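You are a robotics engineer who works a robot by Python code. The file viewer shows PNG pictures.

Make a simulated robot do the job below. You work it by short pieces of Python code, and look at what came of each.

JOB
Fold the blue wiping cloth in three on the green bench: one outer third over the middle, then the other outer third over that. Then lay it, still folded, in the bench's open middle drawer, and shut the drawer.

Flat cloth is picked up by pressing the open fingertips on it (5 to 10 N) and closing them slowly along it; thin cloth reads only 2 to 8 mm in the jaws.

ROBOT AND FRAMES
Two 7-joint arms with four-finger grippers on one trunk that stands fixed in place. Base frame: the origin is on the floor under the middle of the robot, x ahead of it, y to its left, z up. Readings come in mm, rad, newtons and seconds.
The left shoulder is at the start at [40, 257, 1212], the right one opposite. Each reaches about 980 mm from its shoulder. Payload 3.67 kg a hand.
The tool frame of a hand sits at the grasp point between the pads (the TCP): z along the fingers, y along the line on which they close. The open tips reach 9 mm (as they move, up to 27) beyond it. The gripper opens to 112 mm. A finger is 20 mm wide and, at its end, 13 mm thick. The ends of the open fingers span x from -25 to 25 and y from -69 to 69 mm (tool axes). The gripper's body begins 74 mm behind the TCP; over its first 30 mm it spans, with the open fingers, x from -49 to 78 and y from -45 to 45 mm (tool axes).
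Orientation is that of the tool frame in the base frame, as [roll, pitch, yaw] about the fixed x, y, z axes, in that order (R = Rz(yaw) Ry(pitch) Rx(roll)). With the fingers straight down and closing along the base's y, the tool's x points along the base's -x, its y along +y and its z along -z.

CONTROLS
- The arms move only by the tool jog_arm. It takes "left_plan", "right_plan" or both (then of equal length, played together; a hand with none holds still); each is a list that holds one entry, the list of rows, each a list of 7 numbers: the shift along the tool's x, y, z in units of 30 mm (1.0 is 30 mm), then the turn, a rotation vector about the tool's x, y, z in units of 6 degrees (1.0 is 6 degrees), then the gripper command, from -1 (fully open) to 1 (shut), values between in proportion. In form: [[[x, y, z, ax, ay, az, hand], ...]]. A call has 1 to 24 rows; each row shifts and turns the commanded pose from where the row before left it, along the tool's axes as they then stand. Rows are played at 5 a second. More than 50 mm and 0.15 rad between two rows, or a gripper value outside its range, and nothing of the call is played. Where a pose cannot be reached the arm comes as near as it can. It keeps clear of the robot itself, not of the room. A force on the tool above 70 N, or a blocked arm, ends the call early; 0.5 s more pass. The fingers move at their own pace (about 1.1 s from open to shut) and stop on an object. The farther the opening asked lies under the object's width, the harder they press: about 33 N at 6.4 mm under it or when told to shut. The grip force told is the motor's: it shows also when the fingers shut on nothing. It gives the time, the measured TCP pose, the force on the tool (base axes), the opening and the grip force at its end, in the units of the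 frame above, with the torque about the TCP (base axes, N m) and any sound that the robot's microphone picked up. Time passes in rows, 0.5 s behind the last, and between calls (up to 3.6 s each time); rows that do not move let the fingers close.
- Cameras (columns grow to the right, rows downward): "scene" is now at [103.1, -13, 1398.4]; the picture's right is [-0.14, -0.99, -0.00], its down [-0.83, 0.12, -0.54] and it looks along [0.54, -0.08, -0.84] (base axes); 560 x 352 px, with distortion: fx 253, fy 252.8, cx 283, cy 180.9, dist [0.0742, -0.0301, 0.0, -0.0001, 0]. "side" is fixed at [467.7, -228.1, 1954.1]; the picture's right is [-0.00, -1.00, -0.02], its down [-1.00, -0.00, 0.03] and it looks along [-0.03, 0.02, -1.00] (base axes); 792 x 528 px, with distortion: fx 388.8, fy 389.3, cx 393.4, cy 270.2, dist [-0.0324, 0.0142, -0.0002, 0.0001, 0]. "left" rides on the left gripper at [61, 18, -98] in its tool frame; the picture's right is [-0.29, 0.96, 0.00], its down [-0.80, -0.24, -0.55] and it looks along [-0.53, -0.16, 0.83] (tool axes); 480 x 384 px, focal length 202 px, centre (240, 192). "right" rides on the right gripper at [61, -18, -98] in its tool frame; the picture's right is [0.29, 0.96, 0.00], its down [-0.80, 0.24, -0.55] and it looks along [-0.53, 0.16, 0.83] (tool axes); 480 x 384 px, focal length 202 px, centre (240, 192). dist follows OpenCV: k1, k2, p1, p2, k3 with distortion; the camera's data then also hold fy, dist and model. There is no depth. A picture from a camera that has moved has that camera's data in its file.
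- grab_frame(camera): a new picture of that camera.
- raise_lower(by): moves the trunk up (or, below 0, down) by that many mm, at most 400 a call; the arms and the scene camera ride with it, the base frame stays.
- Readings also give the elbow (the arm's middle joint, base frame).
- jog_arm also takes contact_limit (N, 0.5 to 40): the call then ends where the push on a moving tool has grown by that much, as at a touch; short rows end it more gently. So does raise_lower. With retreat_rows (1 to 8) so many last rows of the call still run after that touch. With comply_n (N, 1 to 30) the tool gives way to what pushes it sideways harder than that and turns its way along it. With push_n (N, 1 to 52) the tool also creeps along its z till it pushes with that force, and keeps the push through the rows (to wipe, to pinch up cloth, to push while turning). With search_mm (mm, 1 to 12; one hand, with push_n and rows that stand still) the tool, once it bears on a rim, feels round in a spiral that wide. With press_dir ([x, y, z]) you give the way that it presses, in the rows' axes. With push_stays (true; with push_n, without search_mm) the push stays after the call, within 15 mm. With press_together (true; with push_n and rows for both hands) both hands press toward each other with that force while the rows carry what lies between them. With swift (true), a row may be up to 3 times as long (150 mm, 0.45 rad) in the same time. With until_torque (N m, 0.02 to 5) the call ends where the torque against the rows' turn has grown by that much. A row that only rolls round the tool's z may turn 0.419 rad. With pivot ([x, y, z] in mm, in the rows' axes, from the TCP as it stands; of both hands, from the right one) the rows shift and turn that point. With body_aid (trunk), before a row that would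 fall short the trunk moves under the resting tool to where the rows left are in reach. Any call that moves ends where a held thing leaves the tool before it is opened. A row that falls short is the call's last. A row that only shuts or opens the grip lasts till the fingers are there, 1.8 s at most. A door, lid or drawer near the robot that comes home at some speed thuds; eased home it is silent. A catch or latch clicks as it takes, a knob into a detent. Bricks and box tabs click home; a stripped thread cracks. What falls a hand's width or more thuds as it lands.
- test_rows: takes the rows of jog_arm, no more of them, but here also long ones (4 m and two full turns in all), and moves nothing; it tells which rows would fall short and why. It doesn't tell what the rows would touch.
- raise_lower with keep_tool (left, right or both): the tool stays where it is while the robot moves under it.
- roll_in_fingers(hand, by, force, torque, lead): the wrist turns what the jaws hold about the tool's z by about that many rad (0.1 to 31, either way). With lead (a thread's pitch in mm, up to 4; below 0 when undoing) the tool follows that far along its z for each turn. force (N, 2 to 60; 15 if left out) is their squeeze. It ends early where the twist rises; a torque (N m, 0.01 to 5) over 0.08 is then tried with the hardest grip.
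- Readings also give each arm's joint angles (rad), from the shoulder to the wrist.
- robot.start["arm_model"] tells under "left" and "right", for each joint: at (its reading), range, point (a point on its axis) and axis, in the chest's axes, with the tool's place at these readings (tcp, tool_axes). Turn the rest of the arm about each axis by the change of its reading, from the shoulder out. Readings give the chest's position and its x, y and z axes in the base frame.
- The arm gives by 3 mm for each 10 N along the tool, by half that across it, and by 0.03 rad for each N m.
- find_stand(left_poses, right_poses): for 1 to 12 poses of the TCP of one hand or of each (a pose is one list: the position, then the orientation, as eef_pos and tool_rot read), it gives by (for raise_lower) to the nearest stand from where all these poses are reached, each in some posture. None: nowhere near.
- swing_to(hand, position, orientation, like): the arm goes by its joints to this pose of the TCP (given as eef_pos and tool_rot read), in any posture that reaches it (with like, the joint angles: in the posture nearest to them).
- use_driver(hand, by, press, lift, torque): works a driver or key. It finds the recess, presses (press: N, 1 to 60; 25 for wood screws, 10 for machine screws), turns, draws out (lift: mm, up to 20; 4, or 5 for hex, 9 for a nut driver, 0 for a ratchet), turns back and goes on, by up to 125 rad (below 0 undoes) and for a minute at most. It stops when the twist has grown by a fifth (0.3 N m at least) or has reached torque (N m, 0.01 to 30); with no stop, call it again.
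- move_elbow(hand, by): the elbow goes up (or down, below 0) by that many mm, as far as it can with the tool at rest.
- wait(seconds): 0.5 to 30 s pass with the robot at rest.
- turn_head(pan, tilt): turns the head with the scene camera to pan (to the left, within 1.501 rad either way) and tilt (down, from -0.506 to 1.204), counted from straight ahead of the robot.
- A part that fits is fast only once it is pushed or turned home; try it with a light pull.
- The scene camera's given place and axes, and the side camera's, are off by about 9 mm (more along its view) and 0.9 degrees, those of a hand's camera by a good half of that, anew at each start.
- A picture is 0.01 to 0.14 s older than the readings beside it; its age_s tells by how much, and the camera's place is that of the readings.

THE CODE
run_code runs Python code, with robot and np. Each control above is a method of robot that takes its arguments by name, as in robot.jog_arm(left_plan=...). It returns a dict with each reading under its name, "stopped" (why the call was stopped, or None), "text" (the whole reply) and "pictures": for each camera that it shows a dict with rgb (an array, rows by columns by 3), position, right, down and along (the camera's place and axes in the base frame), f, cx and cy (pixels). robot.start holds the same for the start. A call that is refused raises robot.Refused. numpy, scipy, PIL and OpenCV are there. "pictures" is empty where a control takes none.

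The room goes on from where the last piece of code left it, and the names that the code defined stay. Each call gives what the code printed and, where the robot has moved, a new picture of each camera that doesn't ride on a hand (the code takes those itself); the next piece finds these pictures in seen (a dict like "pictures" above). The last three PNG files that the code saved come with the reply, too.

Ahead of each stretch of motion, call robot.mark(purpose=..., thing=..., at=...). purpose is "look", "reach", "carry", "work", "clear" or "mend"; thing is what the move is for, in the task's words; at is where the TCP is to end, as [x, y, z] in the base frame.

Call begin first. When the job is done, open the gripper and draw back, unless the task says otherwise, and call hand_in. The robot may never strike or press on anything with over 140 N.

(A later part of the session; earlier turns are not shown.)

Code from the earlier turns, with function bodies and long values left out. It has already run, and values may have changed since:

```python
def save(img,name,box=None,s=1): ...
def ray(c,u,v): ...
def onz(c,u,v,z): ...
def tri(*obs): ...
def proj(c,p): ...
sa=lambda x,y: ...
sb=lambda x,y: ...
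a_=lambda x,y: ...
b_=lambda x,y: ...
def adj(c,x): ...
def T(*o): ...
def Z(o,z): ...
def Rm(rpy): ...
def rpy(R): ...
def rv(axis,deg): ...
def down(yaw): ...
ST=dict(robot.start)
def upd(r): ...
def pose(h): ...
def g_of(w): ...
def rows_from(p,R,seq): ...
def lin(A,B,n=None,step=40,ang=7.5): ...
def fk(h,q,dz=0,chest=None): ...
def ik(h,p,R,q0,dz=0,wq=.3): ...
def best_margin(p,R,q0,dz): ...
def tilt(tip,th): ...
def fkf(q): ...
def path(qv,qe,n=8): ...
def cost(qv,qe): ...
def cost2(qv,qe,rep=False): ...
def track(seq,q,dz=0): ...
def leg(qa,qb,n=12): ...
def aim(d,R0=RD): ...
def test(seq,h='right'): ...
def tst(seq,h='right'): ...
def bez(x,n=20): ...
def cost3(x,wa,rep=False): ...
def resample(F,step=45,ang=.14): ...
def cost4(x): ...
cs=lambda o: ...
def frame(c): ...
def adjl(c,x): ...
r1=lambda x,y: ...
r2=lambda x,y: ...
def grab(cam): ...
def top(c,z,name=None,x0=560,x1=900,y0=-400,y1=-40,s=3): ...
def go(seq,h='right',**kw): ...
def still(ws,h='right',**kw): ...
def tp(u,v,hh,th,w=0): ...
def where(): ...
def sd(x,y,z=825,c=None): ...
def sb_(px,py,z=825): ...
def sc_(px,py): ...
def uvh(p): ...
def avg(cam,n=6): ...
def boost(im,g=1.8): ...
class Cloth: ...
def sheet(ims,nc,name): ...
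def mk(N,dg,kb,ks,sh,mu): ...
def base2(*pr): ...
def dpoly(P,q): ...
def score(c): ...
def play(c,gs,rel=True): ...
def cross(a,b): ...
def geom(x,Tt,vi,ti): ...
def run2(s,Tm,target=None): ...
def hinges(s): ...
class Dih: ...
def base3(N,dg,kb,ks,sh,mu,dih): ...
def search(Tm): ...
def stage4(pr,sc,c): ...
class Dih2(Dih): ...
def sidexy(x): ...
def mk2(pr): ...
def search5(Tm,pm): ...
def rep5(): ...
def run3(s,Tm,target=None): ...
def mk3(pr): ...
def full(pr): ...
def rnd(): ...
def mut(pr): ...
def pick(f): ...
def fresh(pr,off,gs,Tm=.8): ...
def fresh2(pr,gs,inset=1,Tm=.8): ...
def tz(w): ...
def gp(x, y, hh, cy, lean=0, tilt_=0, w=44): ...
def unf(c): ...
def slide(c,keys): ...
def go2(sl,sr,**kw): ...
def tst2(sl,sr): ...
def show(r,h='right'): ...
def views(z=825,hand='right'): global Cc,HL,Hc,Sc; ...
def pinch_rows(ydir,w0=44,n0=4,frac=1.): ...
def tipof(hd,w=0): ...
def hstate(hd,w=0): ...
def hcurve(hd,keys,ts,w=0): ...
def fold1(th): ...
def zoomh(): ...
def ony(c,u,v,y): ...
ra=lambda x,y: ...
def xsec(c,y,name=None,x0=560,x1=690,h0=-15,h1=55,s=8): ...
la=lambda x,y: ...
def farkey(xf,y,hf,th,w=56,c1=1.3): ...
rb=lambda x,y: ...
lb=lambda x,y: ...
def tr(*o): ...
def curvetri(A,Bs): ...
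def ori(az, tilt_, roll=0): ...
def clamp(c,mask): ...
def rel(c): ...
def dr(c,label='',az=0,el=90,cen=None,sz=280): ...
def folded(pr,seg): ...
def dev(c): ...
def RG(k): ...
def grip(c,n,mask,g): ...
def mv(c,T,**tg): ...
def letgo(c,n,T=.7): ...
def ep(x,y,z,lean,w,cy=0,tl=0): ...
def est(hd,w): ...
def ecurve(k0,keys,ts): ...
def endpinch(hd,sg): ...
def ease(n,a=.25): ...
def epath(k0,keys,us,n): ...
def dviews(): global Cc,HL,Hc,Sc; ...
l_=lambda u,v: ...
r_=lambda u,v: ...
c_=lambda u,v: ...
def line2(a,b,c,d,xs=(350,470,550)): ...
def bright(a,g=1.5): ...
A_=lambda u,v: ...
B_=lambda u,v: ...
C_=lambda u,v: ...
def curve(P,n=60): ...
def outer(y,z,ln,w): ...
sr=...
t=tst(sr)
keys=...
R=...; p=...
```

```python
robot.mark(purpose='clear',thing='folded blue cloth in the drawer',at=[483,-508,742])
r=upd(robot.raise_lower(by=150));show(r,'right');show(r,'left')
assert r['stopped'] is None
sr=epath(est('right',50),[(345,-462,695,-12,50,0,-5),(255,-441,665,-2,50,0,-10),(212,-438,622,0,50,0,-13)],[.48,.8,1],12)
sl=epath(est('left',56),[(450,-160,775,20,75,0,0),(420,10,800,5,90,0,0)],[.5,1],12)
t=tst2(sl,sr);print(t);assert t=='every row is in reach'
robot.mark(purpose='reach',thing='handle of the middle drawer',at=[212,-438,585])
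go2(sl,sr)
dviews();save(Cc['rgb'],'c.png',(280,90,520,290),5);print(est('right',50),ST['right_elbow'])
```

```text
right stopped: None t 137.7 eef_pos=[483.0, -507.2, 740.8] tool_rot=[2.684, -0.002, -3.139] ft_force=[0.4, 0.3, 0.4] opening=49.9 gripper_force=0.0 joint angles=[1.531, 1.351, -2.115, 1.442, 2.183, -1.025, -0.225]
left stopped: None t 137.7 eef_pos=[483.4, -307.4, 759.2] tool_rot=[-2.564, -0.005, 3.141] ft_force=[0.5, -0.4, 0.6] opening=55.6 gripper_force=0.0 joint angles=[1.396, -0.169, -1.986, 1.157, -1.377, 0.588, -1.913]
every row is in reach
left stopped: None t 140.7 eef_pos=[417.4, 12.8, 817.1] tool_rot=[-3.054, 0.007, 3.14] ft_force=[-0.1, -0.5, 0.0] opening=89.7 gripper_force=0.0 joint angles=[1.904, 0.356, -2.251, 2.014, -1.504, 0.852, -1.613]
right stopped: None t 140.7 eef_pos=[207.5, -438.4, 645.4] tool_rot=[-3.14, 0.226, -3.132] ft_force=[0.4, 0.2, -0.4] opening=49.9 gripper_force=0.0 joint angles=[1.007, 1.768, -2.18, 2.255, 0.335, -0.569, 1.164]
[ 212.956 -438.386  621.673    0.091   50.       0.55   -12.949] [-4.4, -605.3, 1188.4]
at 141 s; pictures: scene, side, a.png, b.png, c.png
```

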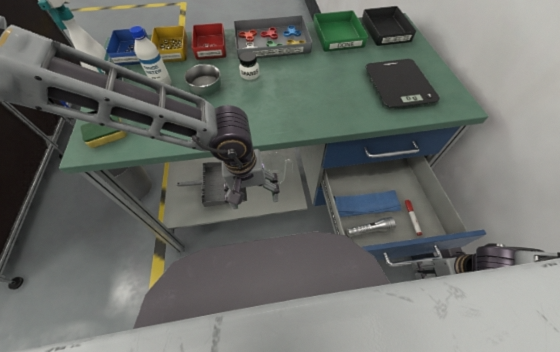

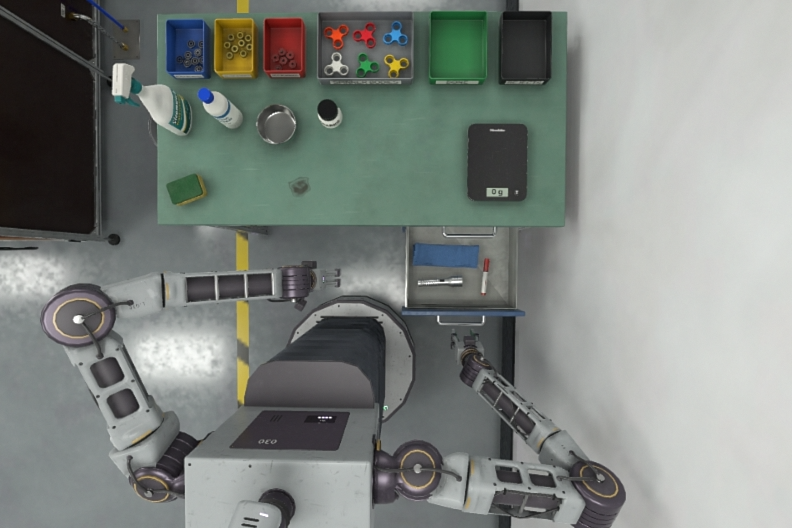

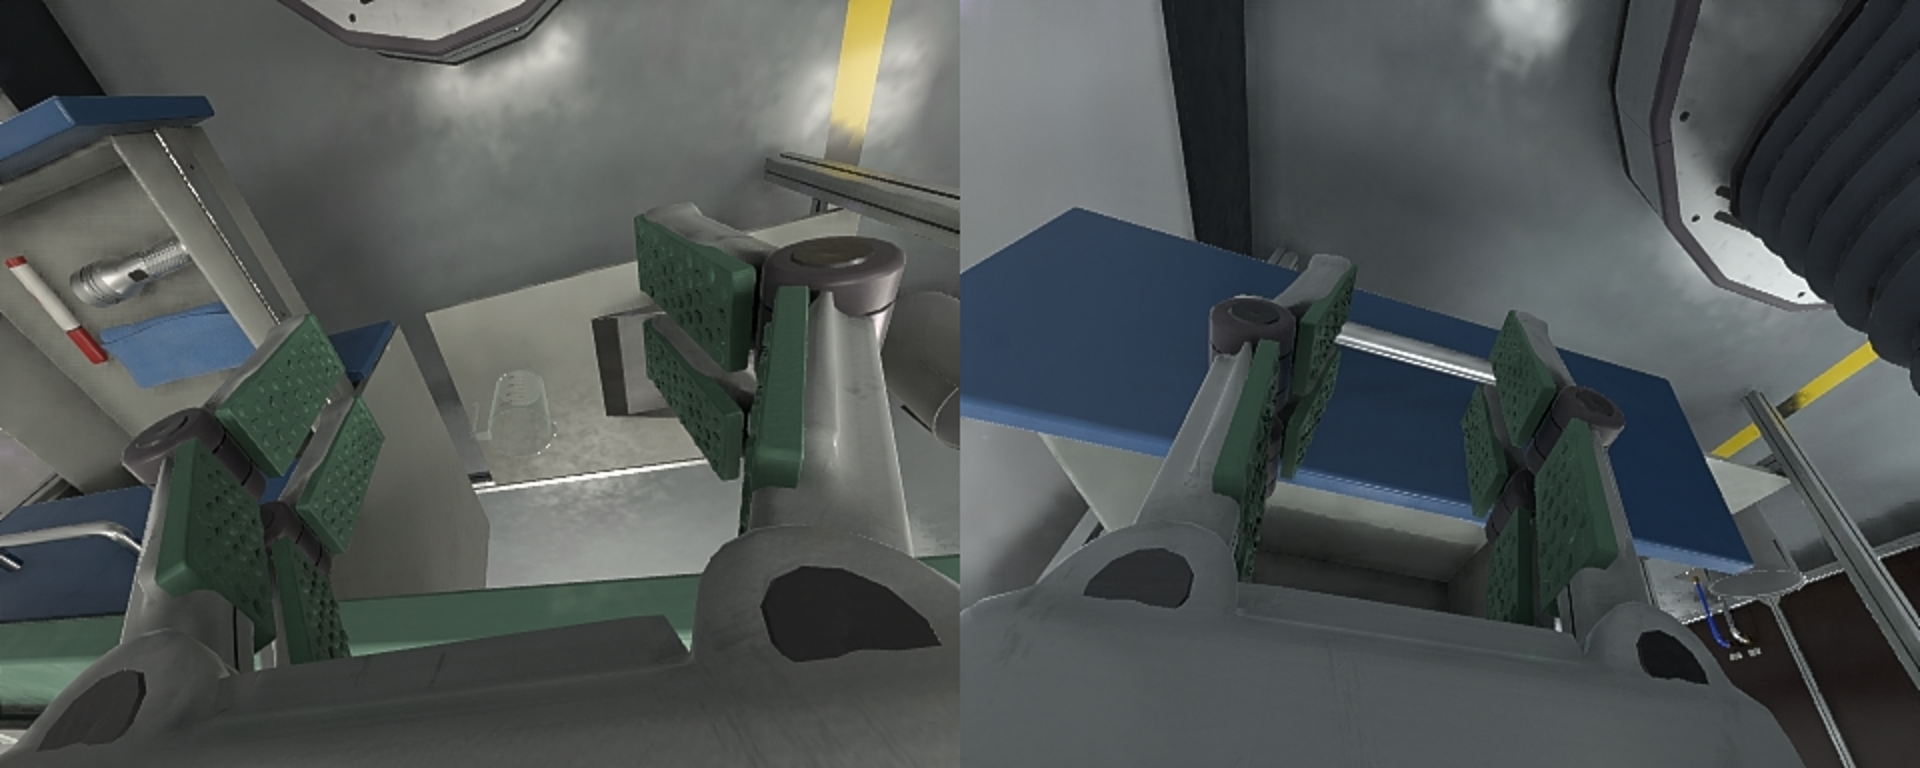

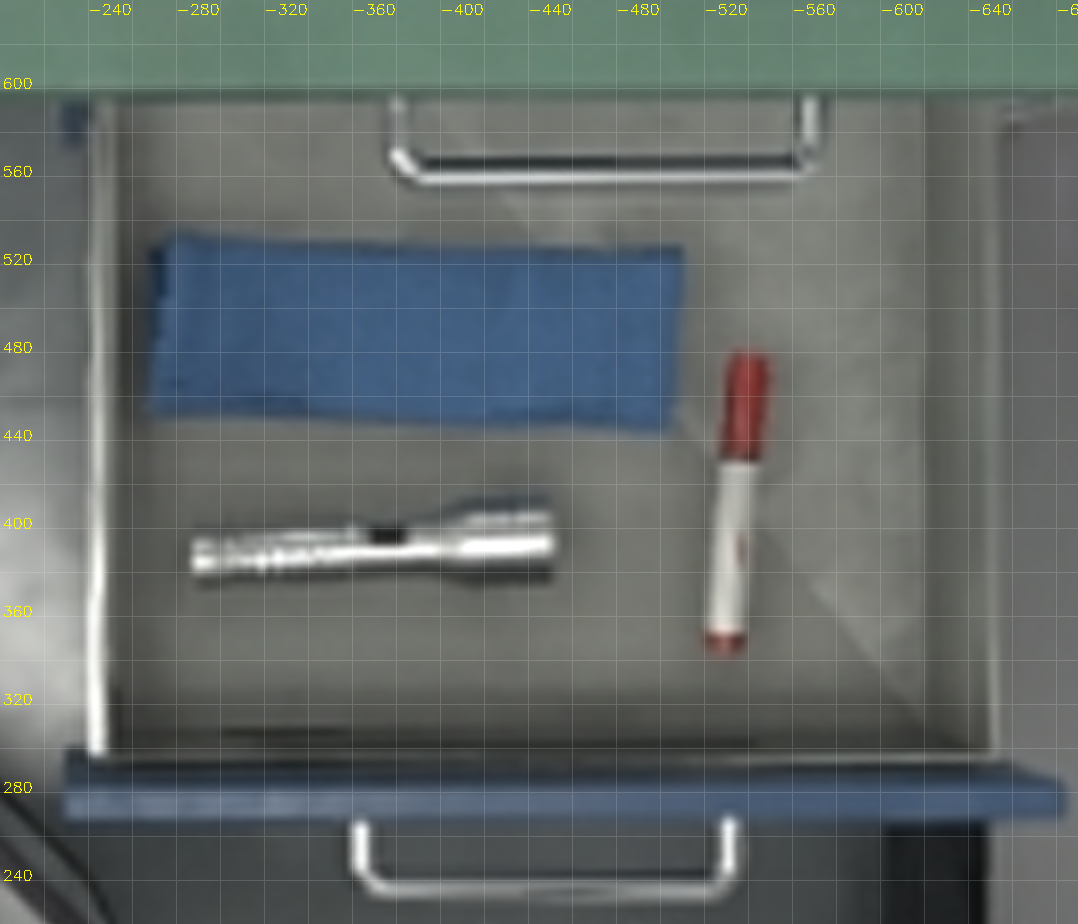

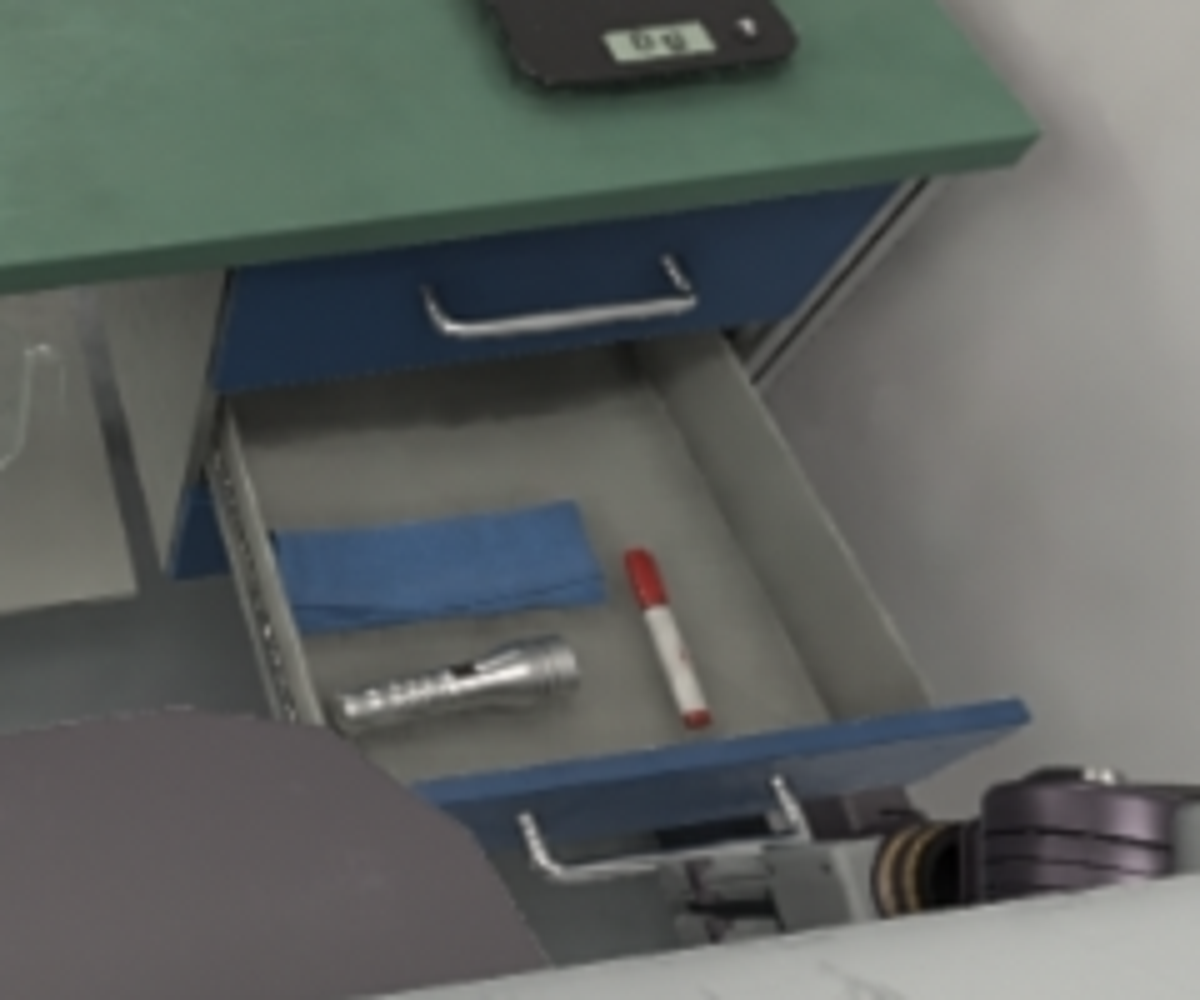

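```python
r_=lambda u,v:(Hc,(u-960)/2-.5,v/2-.5)
def s_(x,y): return (Sc,*proj(Sc,[x,y,515])[0])
def liney(a,b,c,d,ys=(-400,-440,-480)):
    o1,r1=ray(*a);_,r2=ray(*b);o2,r3=ray(*c);_,r4=ray(*d);n1=np.cross(r1,r2);n2=np.cross(r3,r4)
    return [np.linalg.solve([n1,n2,[0,1,0]],[n1@o1,n2@o2,y]).round(1).tolist() for y in ys]
print('bar',liney(r_(1342,334),r_(1492,373),s_(233.5,-380),s_(233.5,-510)))
print('panel top front',liney(r_(960,397),r_(1752,563),s_(268,-240),s_(268,-660)))
c_=lambda u,v:(Cc,280+u/5-.5,90+v/5-.5)
print('top bar',liney(c_(455,331),c_(685,302),s_(561,-395),s_(562,-555)),'mid bar',liney(c_(565,875),c_(760,849),s_(233.5,-380),s_(233.5,-510)))
```

```text
bar [[245.1, -400.0, 585.9], [245.2, -440.0, 586.5], [245.3, -480.0, 587.1]]
panel top front [[284.7, -400.0, 634.1], [284.7, -440.0, 634.2], [284.7, -480.0, 634.3]]
top bar [[547.4, -400.0, 730.5], [547.7, -440.0, 729.9], [548.0, -480.0, 729.2]] mid bar [[245.3, -400.0, 586.7], [245.1, -440.0, 585.4], [244.9, -480.0, 584.2]]
at 141 s; pictures: none, as the robot has not moved
```

```python
sr=[ep(x,-438,z,0,50,0,tl) for x,z,tl in [(210,610,-13.5),(208,588,-14.5),(209,569,-15),(213,560,-15),(217.5,559,-15)]]
sr+=[ep(x,-438,559,0,50,0,-15) for x in 217.5+np.cumsum([3,3,3.5,4.5,5.5,6.5,7.5,8.5,9,9,9,8.5,7.5,6.5,5.5,4.5,3.5,2.5,1.5])]
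t=tst(sr);print(t);assert t=='every row is in reach'
robot.mark(purpose='work',thing='shut the middle drawer by its handle',at=[517,-438,583])
go(sr)
dviews();save(Cc['rgb'],'c.png',(280,90,520,290),5);print(est('right',50),ST['right_elbow'])
```

```text
every row is in reach
right stopped: None t 145.8 eef_pos=[320.0, -439.5, 583.5] tool_rot=[-3.137, 0.26, 3.141] ft_force=[-3.8, 0.0, 0.1] opening=49.9 gripper_force=0.0 joint angles=[1.019, 1.429, -2.107, 1.951, 0.447, -0.538, 1.251]
[ 326.259 -439.616  559.972    0.263   50.      -0.034  -14.897] [97.3, -602.8, 1127.1]
at 146 s; pictures: scene, side, a.png, b.png, c.png
```

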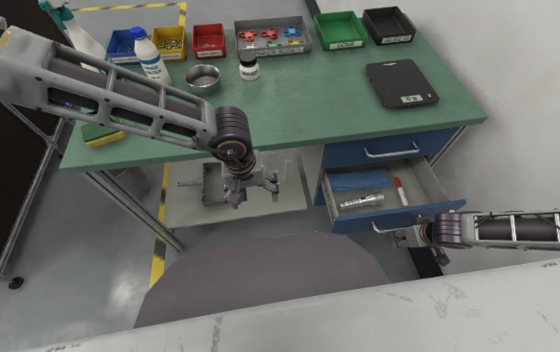

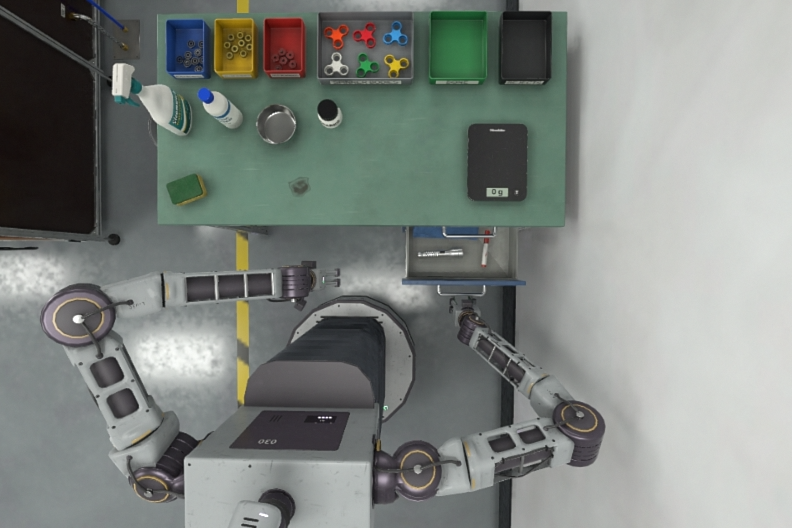

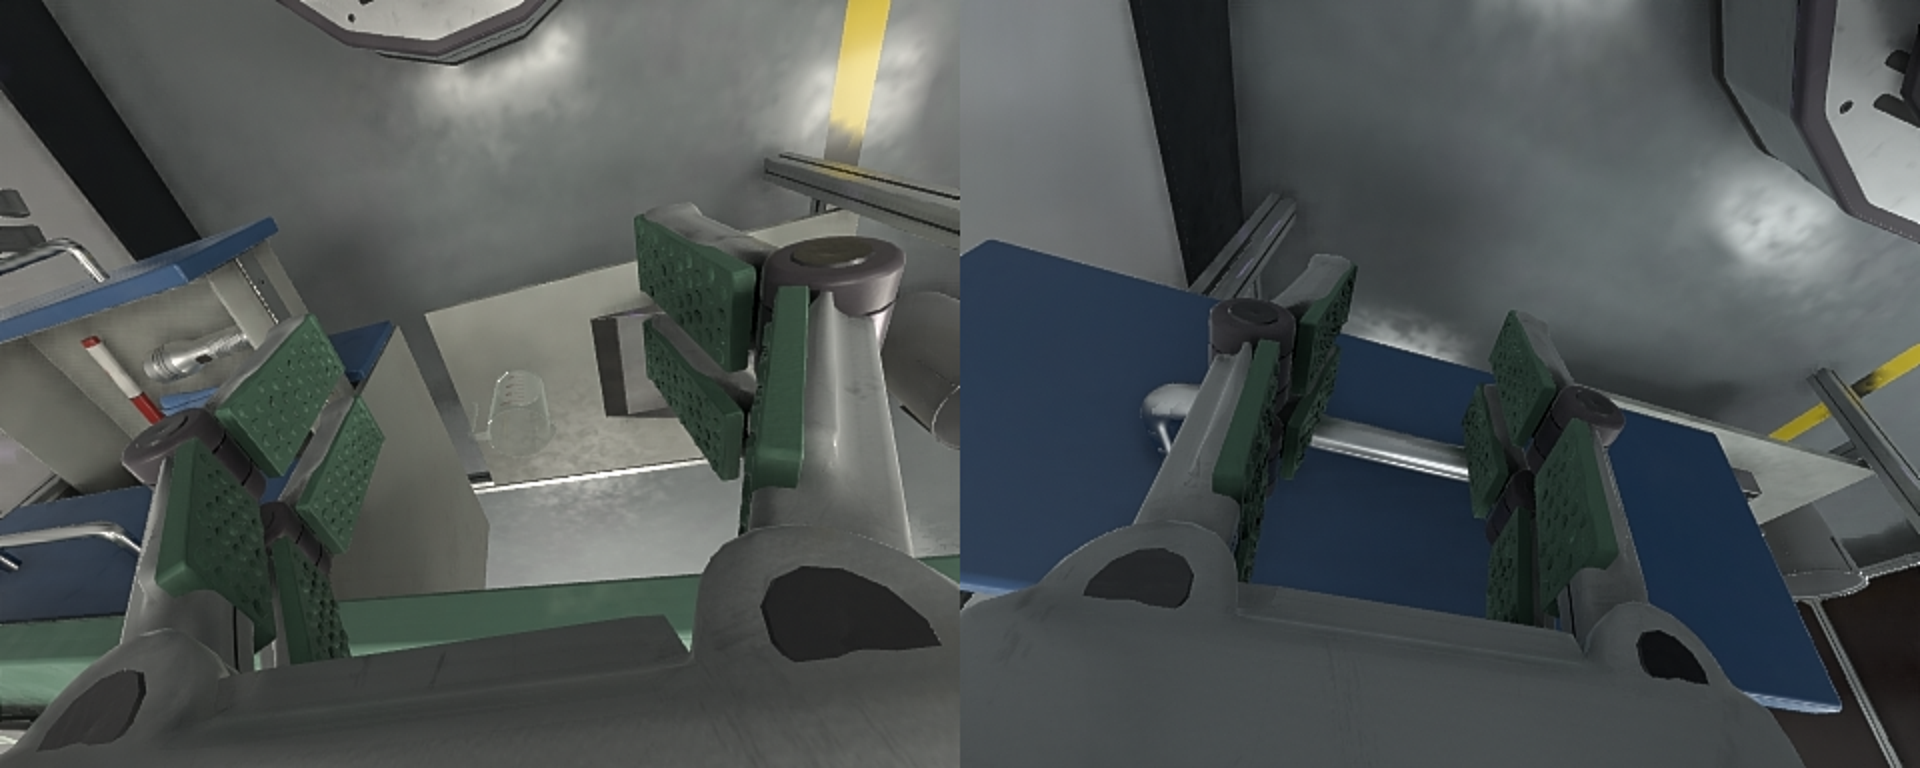

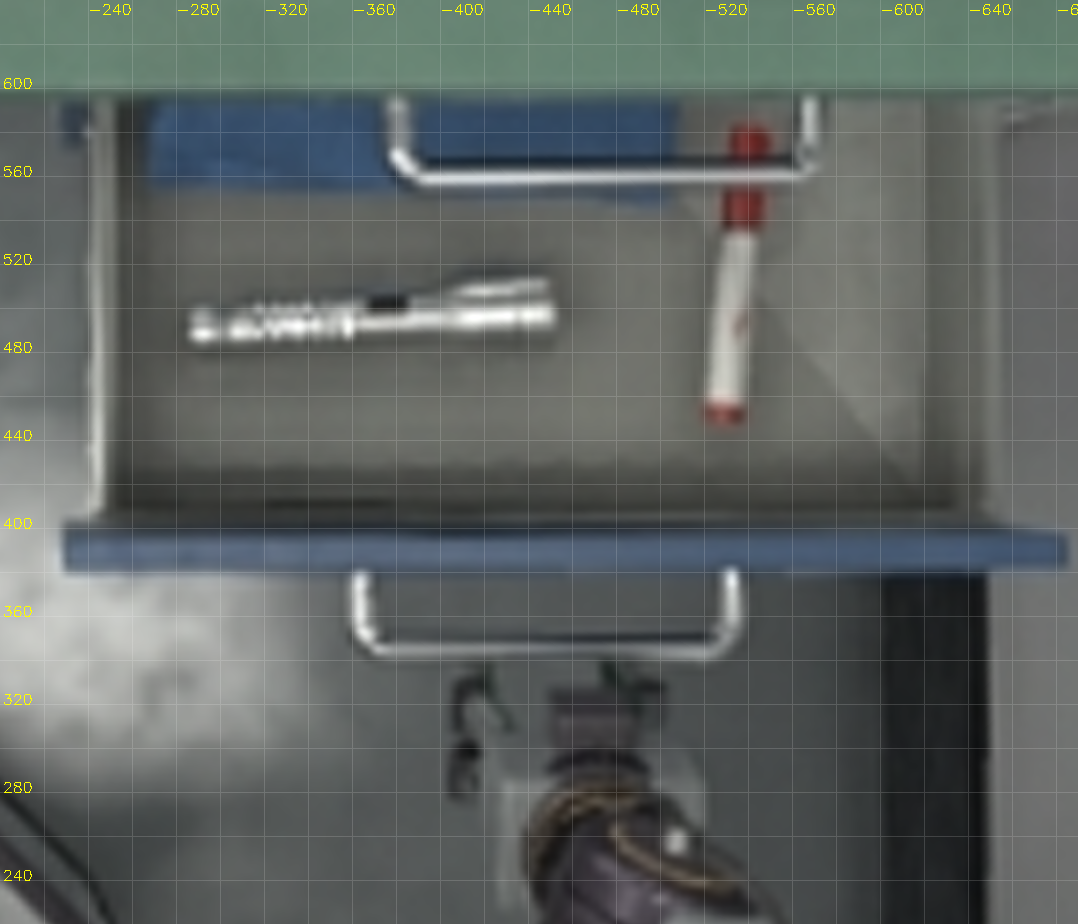

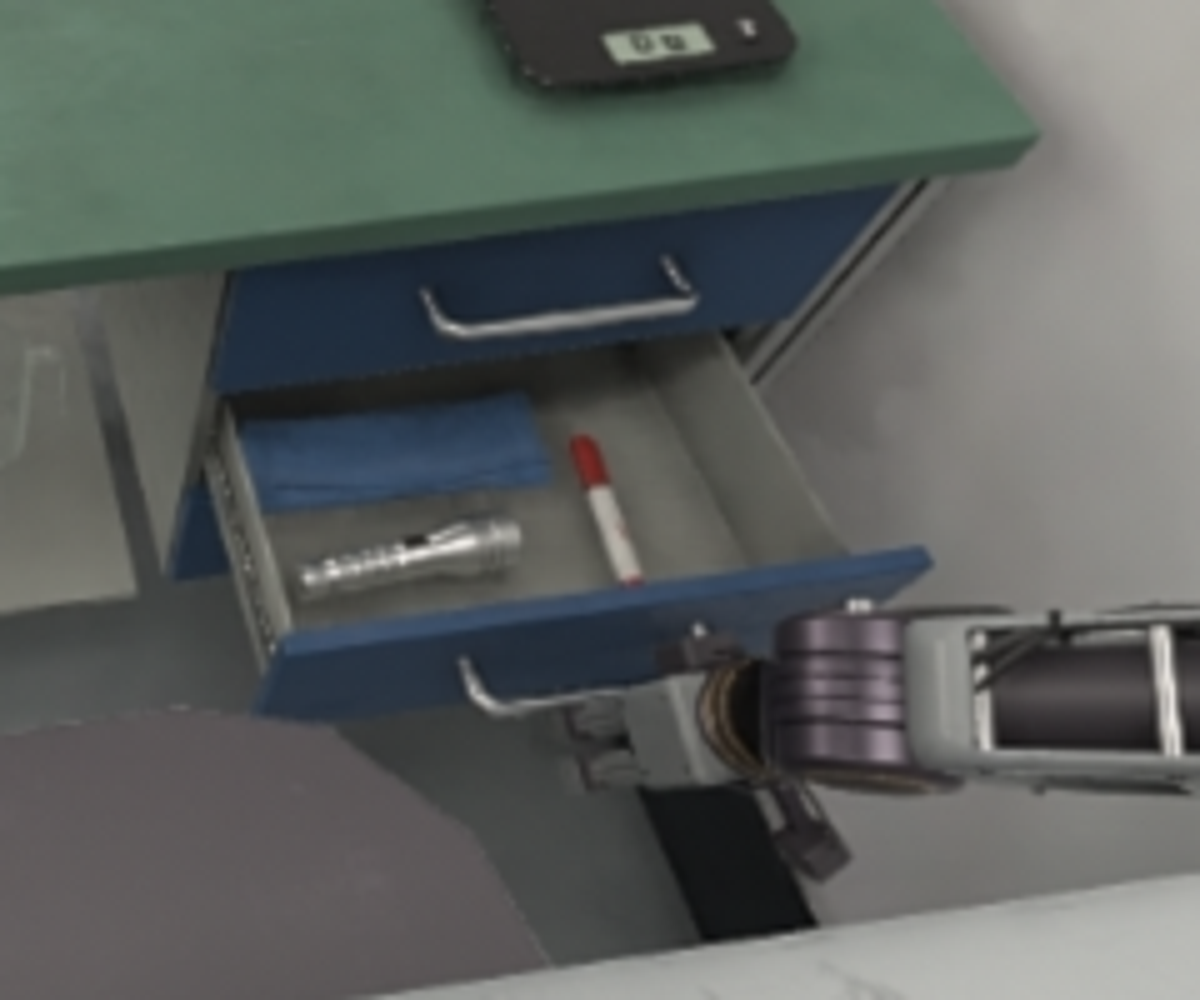

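```python
sr=epath(est('right',50),[(508,-439.6,556.5,0,50,0,-22)],[1],18)
t=tst(sr);print(t);assert t=='every row is in reach'
r=go(sr)
assert r['stopped'] is None and abs(r['right_ft_force'][0])<15
k=est('right',50)
r=go([ep(k[0]+d,*k[1:]) for d in np.cumsum([4,4,3,3,2,2,2,2,2,2,2])],contact_limit=11)
dviews();save(Cc['rgb'],'c.png',(280,90,520,290),5);print(est('right',50),ST['right_elbow'],ST['right_wrist_torque'])
```

```text
every row is in reach
right stopped: None t 149.6 eef_pos=[497.9, -439.5, 578.2] tool_rot=[3.139, 0.383, 3.138] ft_force=[-3.6, 0.2, -2.8] opening=49.5 gripper_force=0.0 joint angles=[1.079, 1.157, -1.979, 1.597, 0.744, -0.468, 1.054]
right stopped: stopped in row 10 (right hand): the force on the tool changed by as much as was asked; the commanded pose now lies on the row's line, as far along as the tool got t 152.0 eef_pos=[514.8, -441.5, 580.2] tool_rot=[-3.14, 0.381, -3.14] ft_force=[-5.1, -0.2, -1.0] opening=49.5 gripper_force=0.0 joint angles=[1.093, 1.126, -1.977, 1.55, 0.812, -0.466, 0.995]
  | stopped in row 10 (right hand): the force on the tool changed by as much as was asked; the commanded pose now lies on the row's line, as far along as the tool got
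[ 523.853 -441.524  557.6      0.091   50.       0.091  -21.83 ] [193.2, -563.1, 1088.3] [-0.03, 0.04, 0.13]
at 152 s; pictures: scene, side, a.png, b.png, c.png
```

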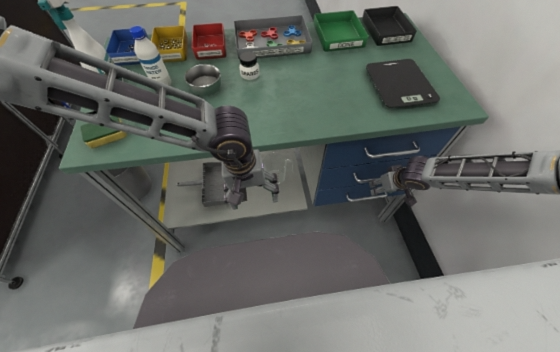

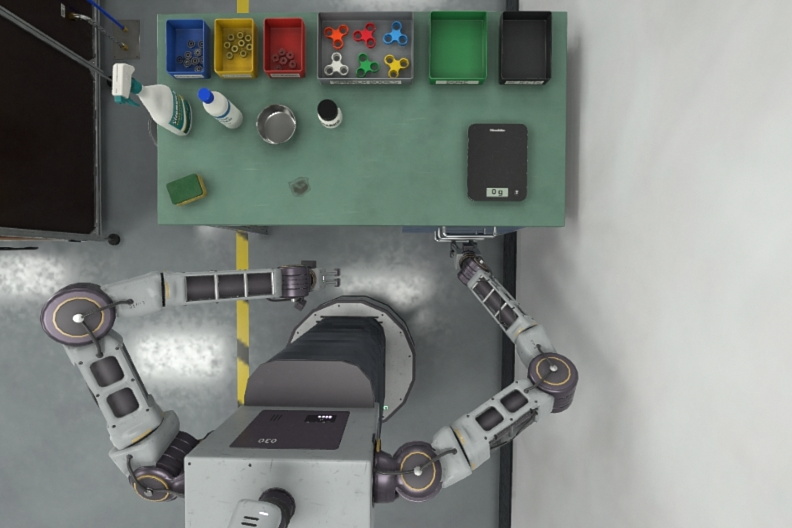

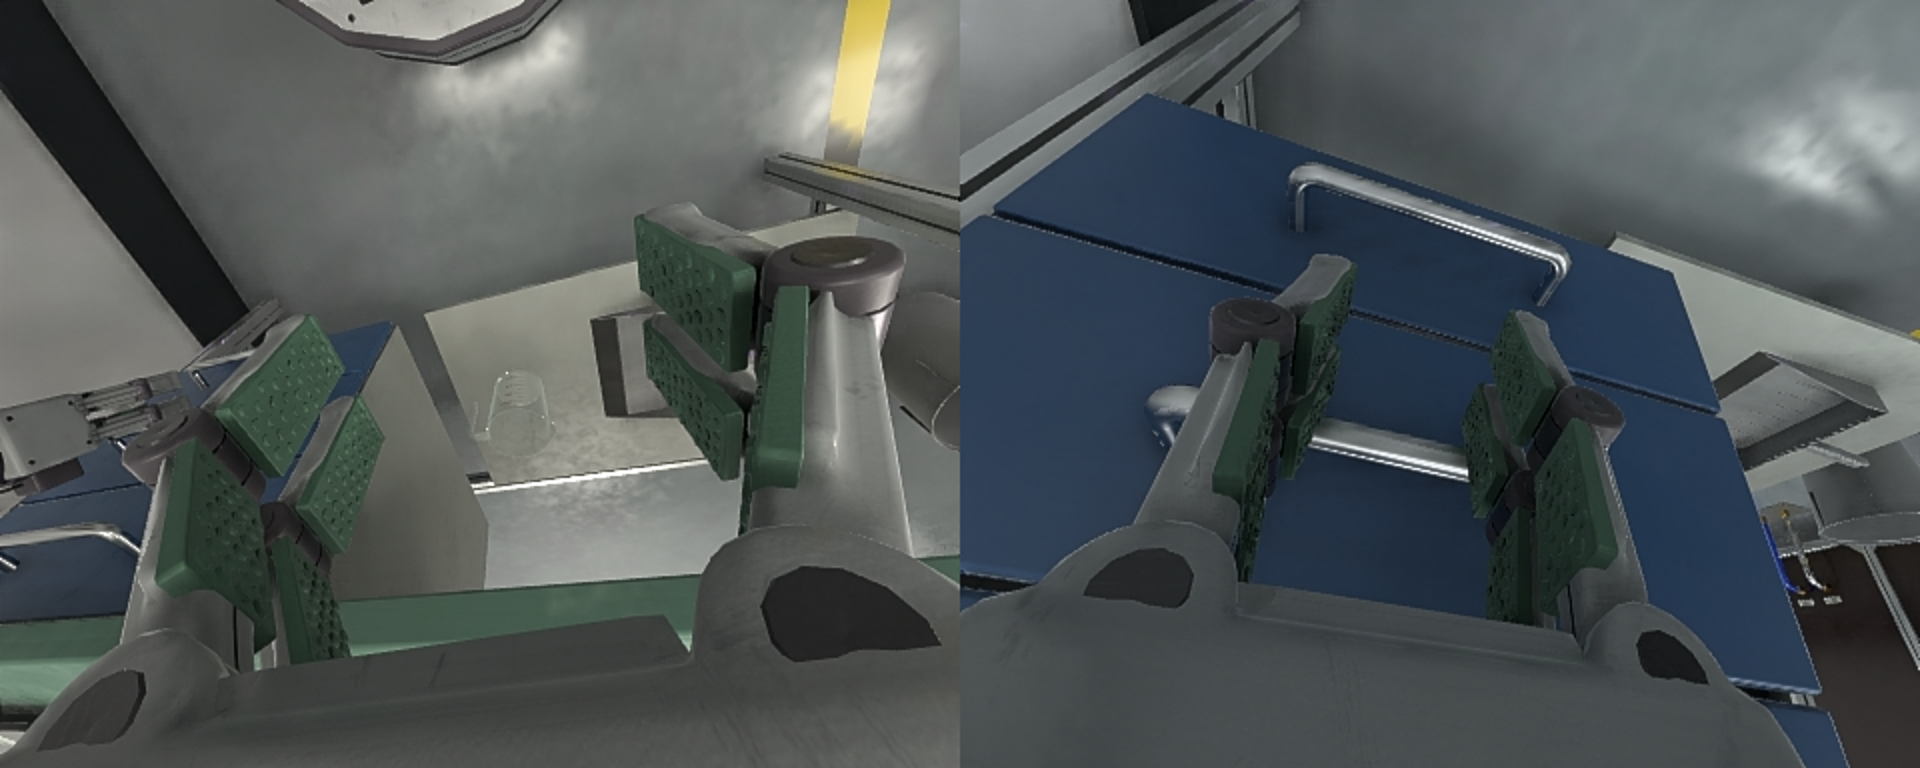

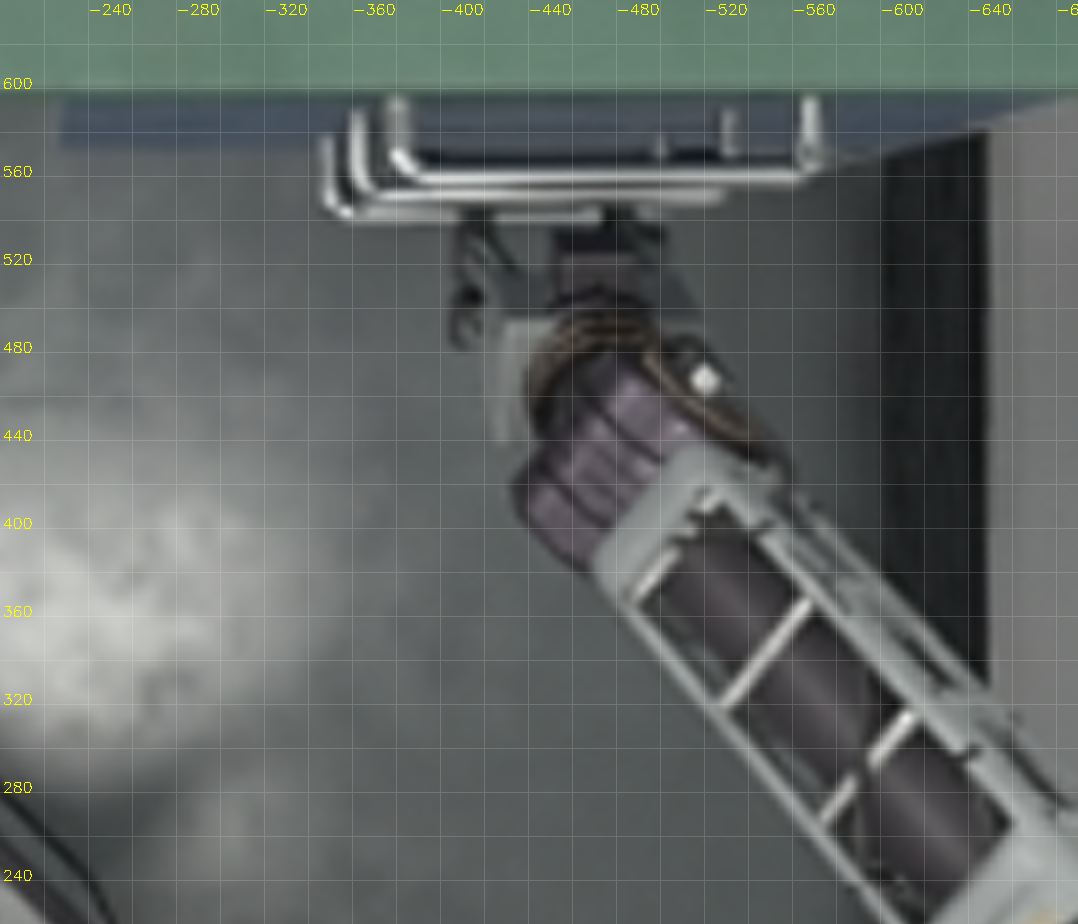

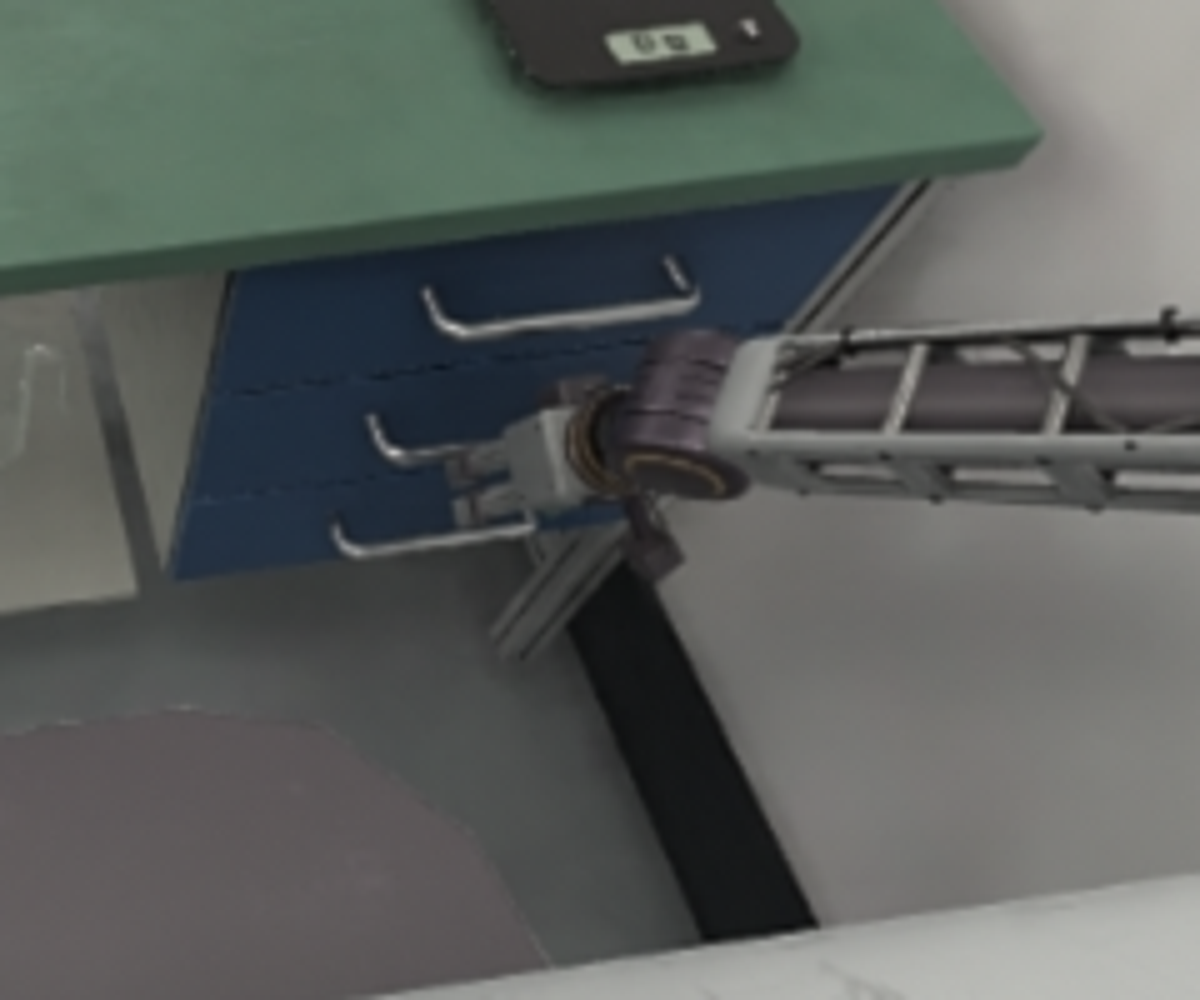

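```python
sr=ecurve(est('right',50),[(505,-441.5,559,0,50,0,-22),(400,-440,620,0,112,0,-17)],[2,8])
t=tst(sr);print(t);assert t=='every row is in reach'
robot.mark(purpose='clear',thing='handle of the middle drawer',at=[float(v) for v in sr[-1][0]])
go(sr)
dviews();save(Cc['rgb'],'c.png',(280,90,520,290),5);save(Sc['rgb'],'b.png',(140,0,600,300),2.6)
```

```text
every row is in reach
right stopped: None t 154.3 eef_pos=[396.6, -437.3, 627.9] tool_rot=[3.141, 0.306, 3.133] ft_force=[0.6, 0.1, 0.6] opening=111.6 gripper_force=0.1 joint angles=[1.045, 1.426, -1.941, 1.937, 0.693, -0.6, 1.033]
at 154 s; pictures: scene, side, a.png, c.png, b.png
```

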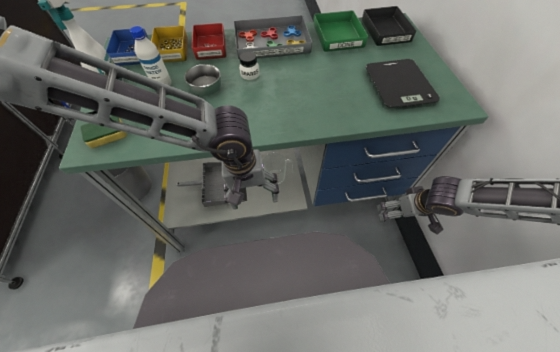

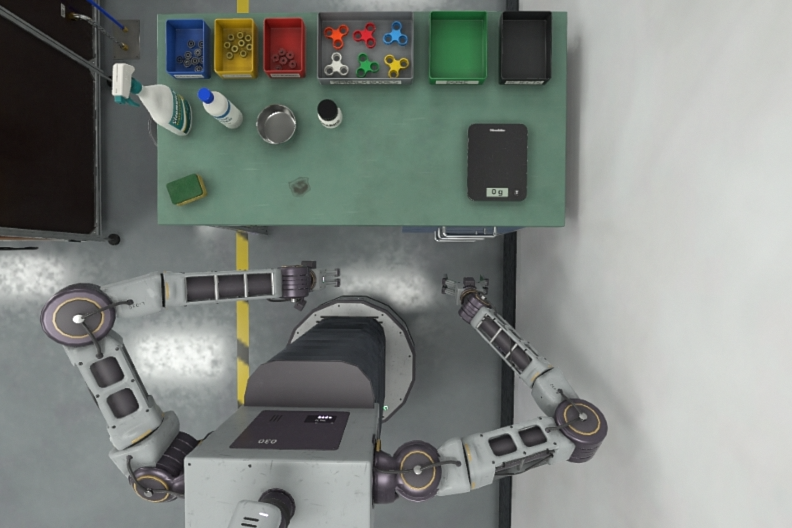

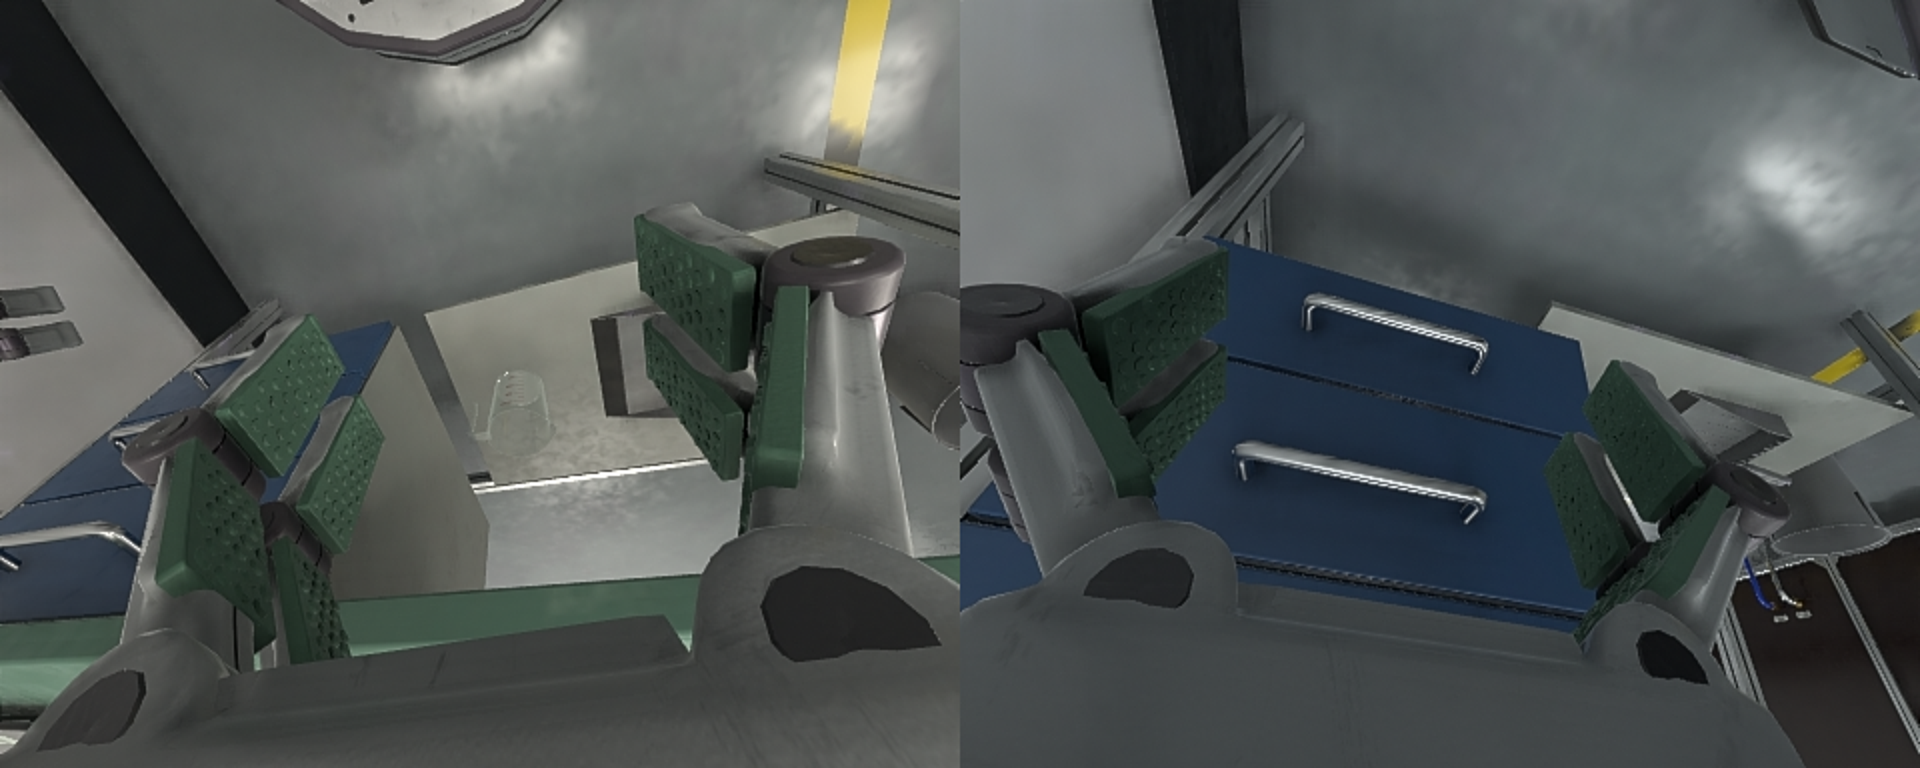

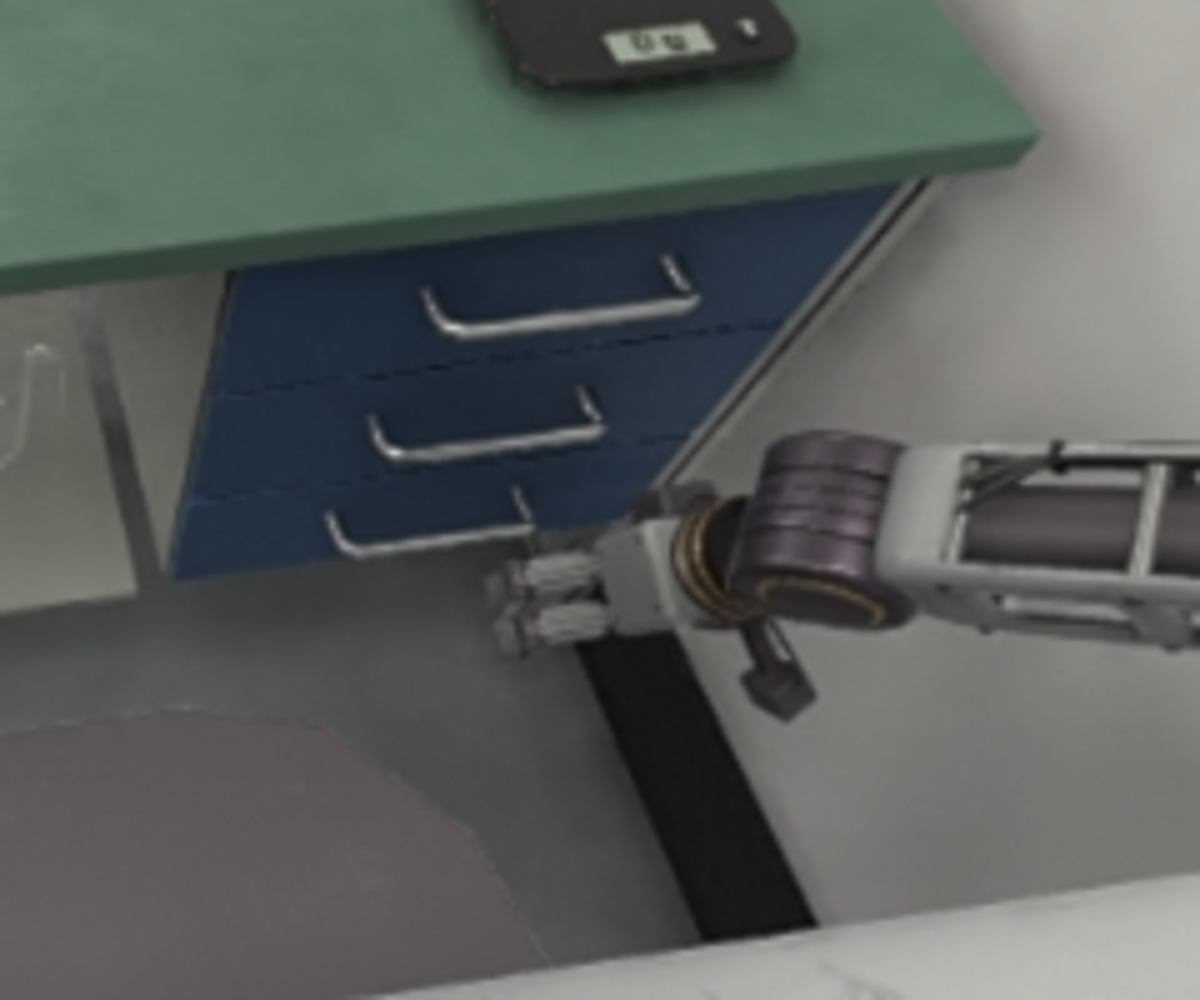

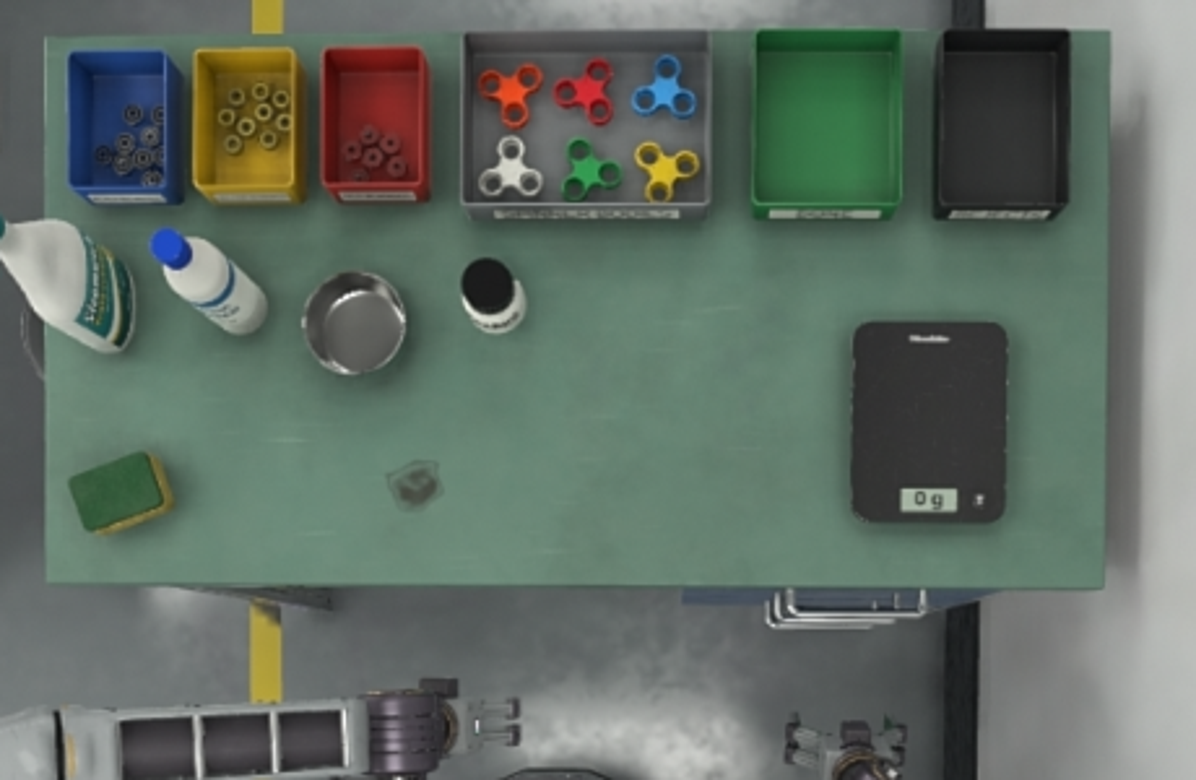

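Request:
hand_in()

```text
Handed in.
```

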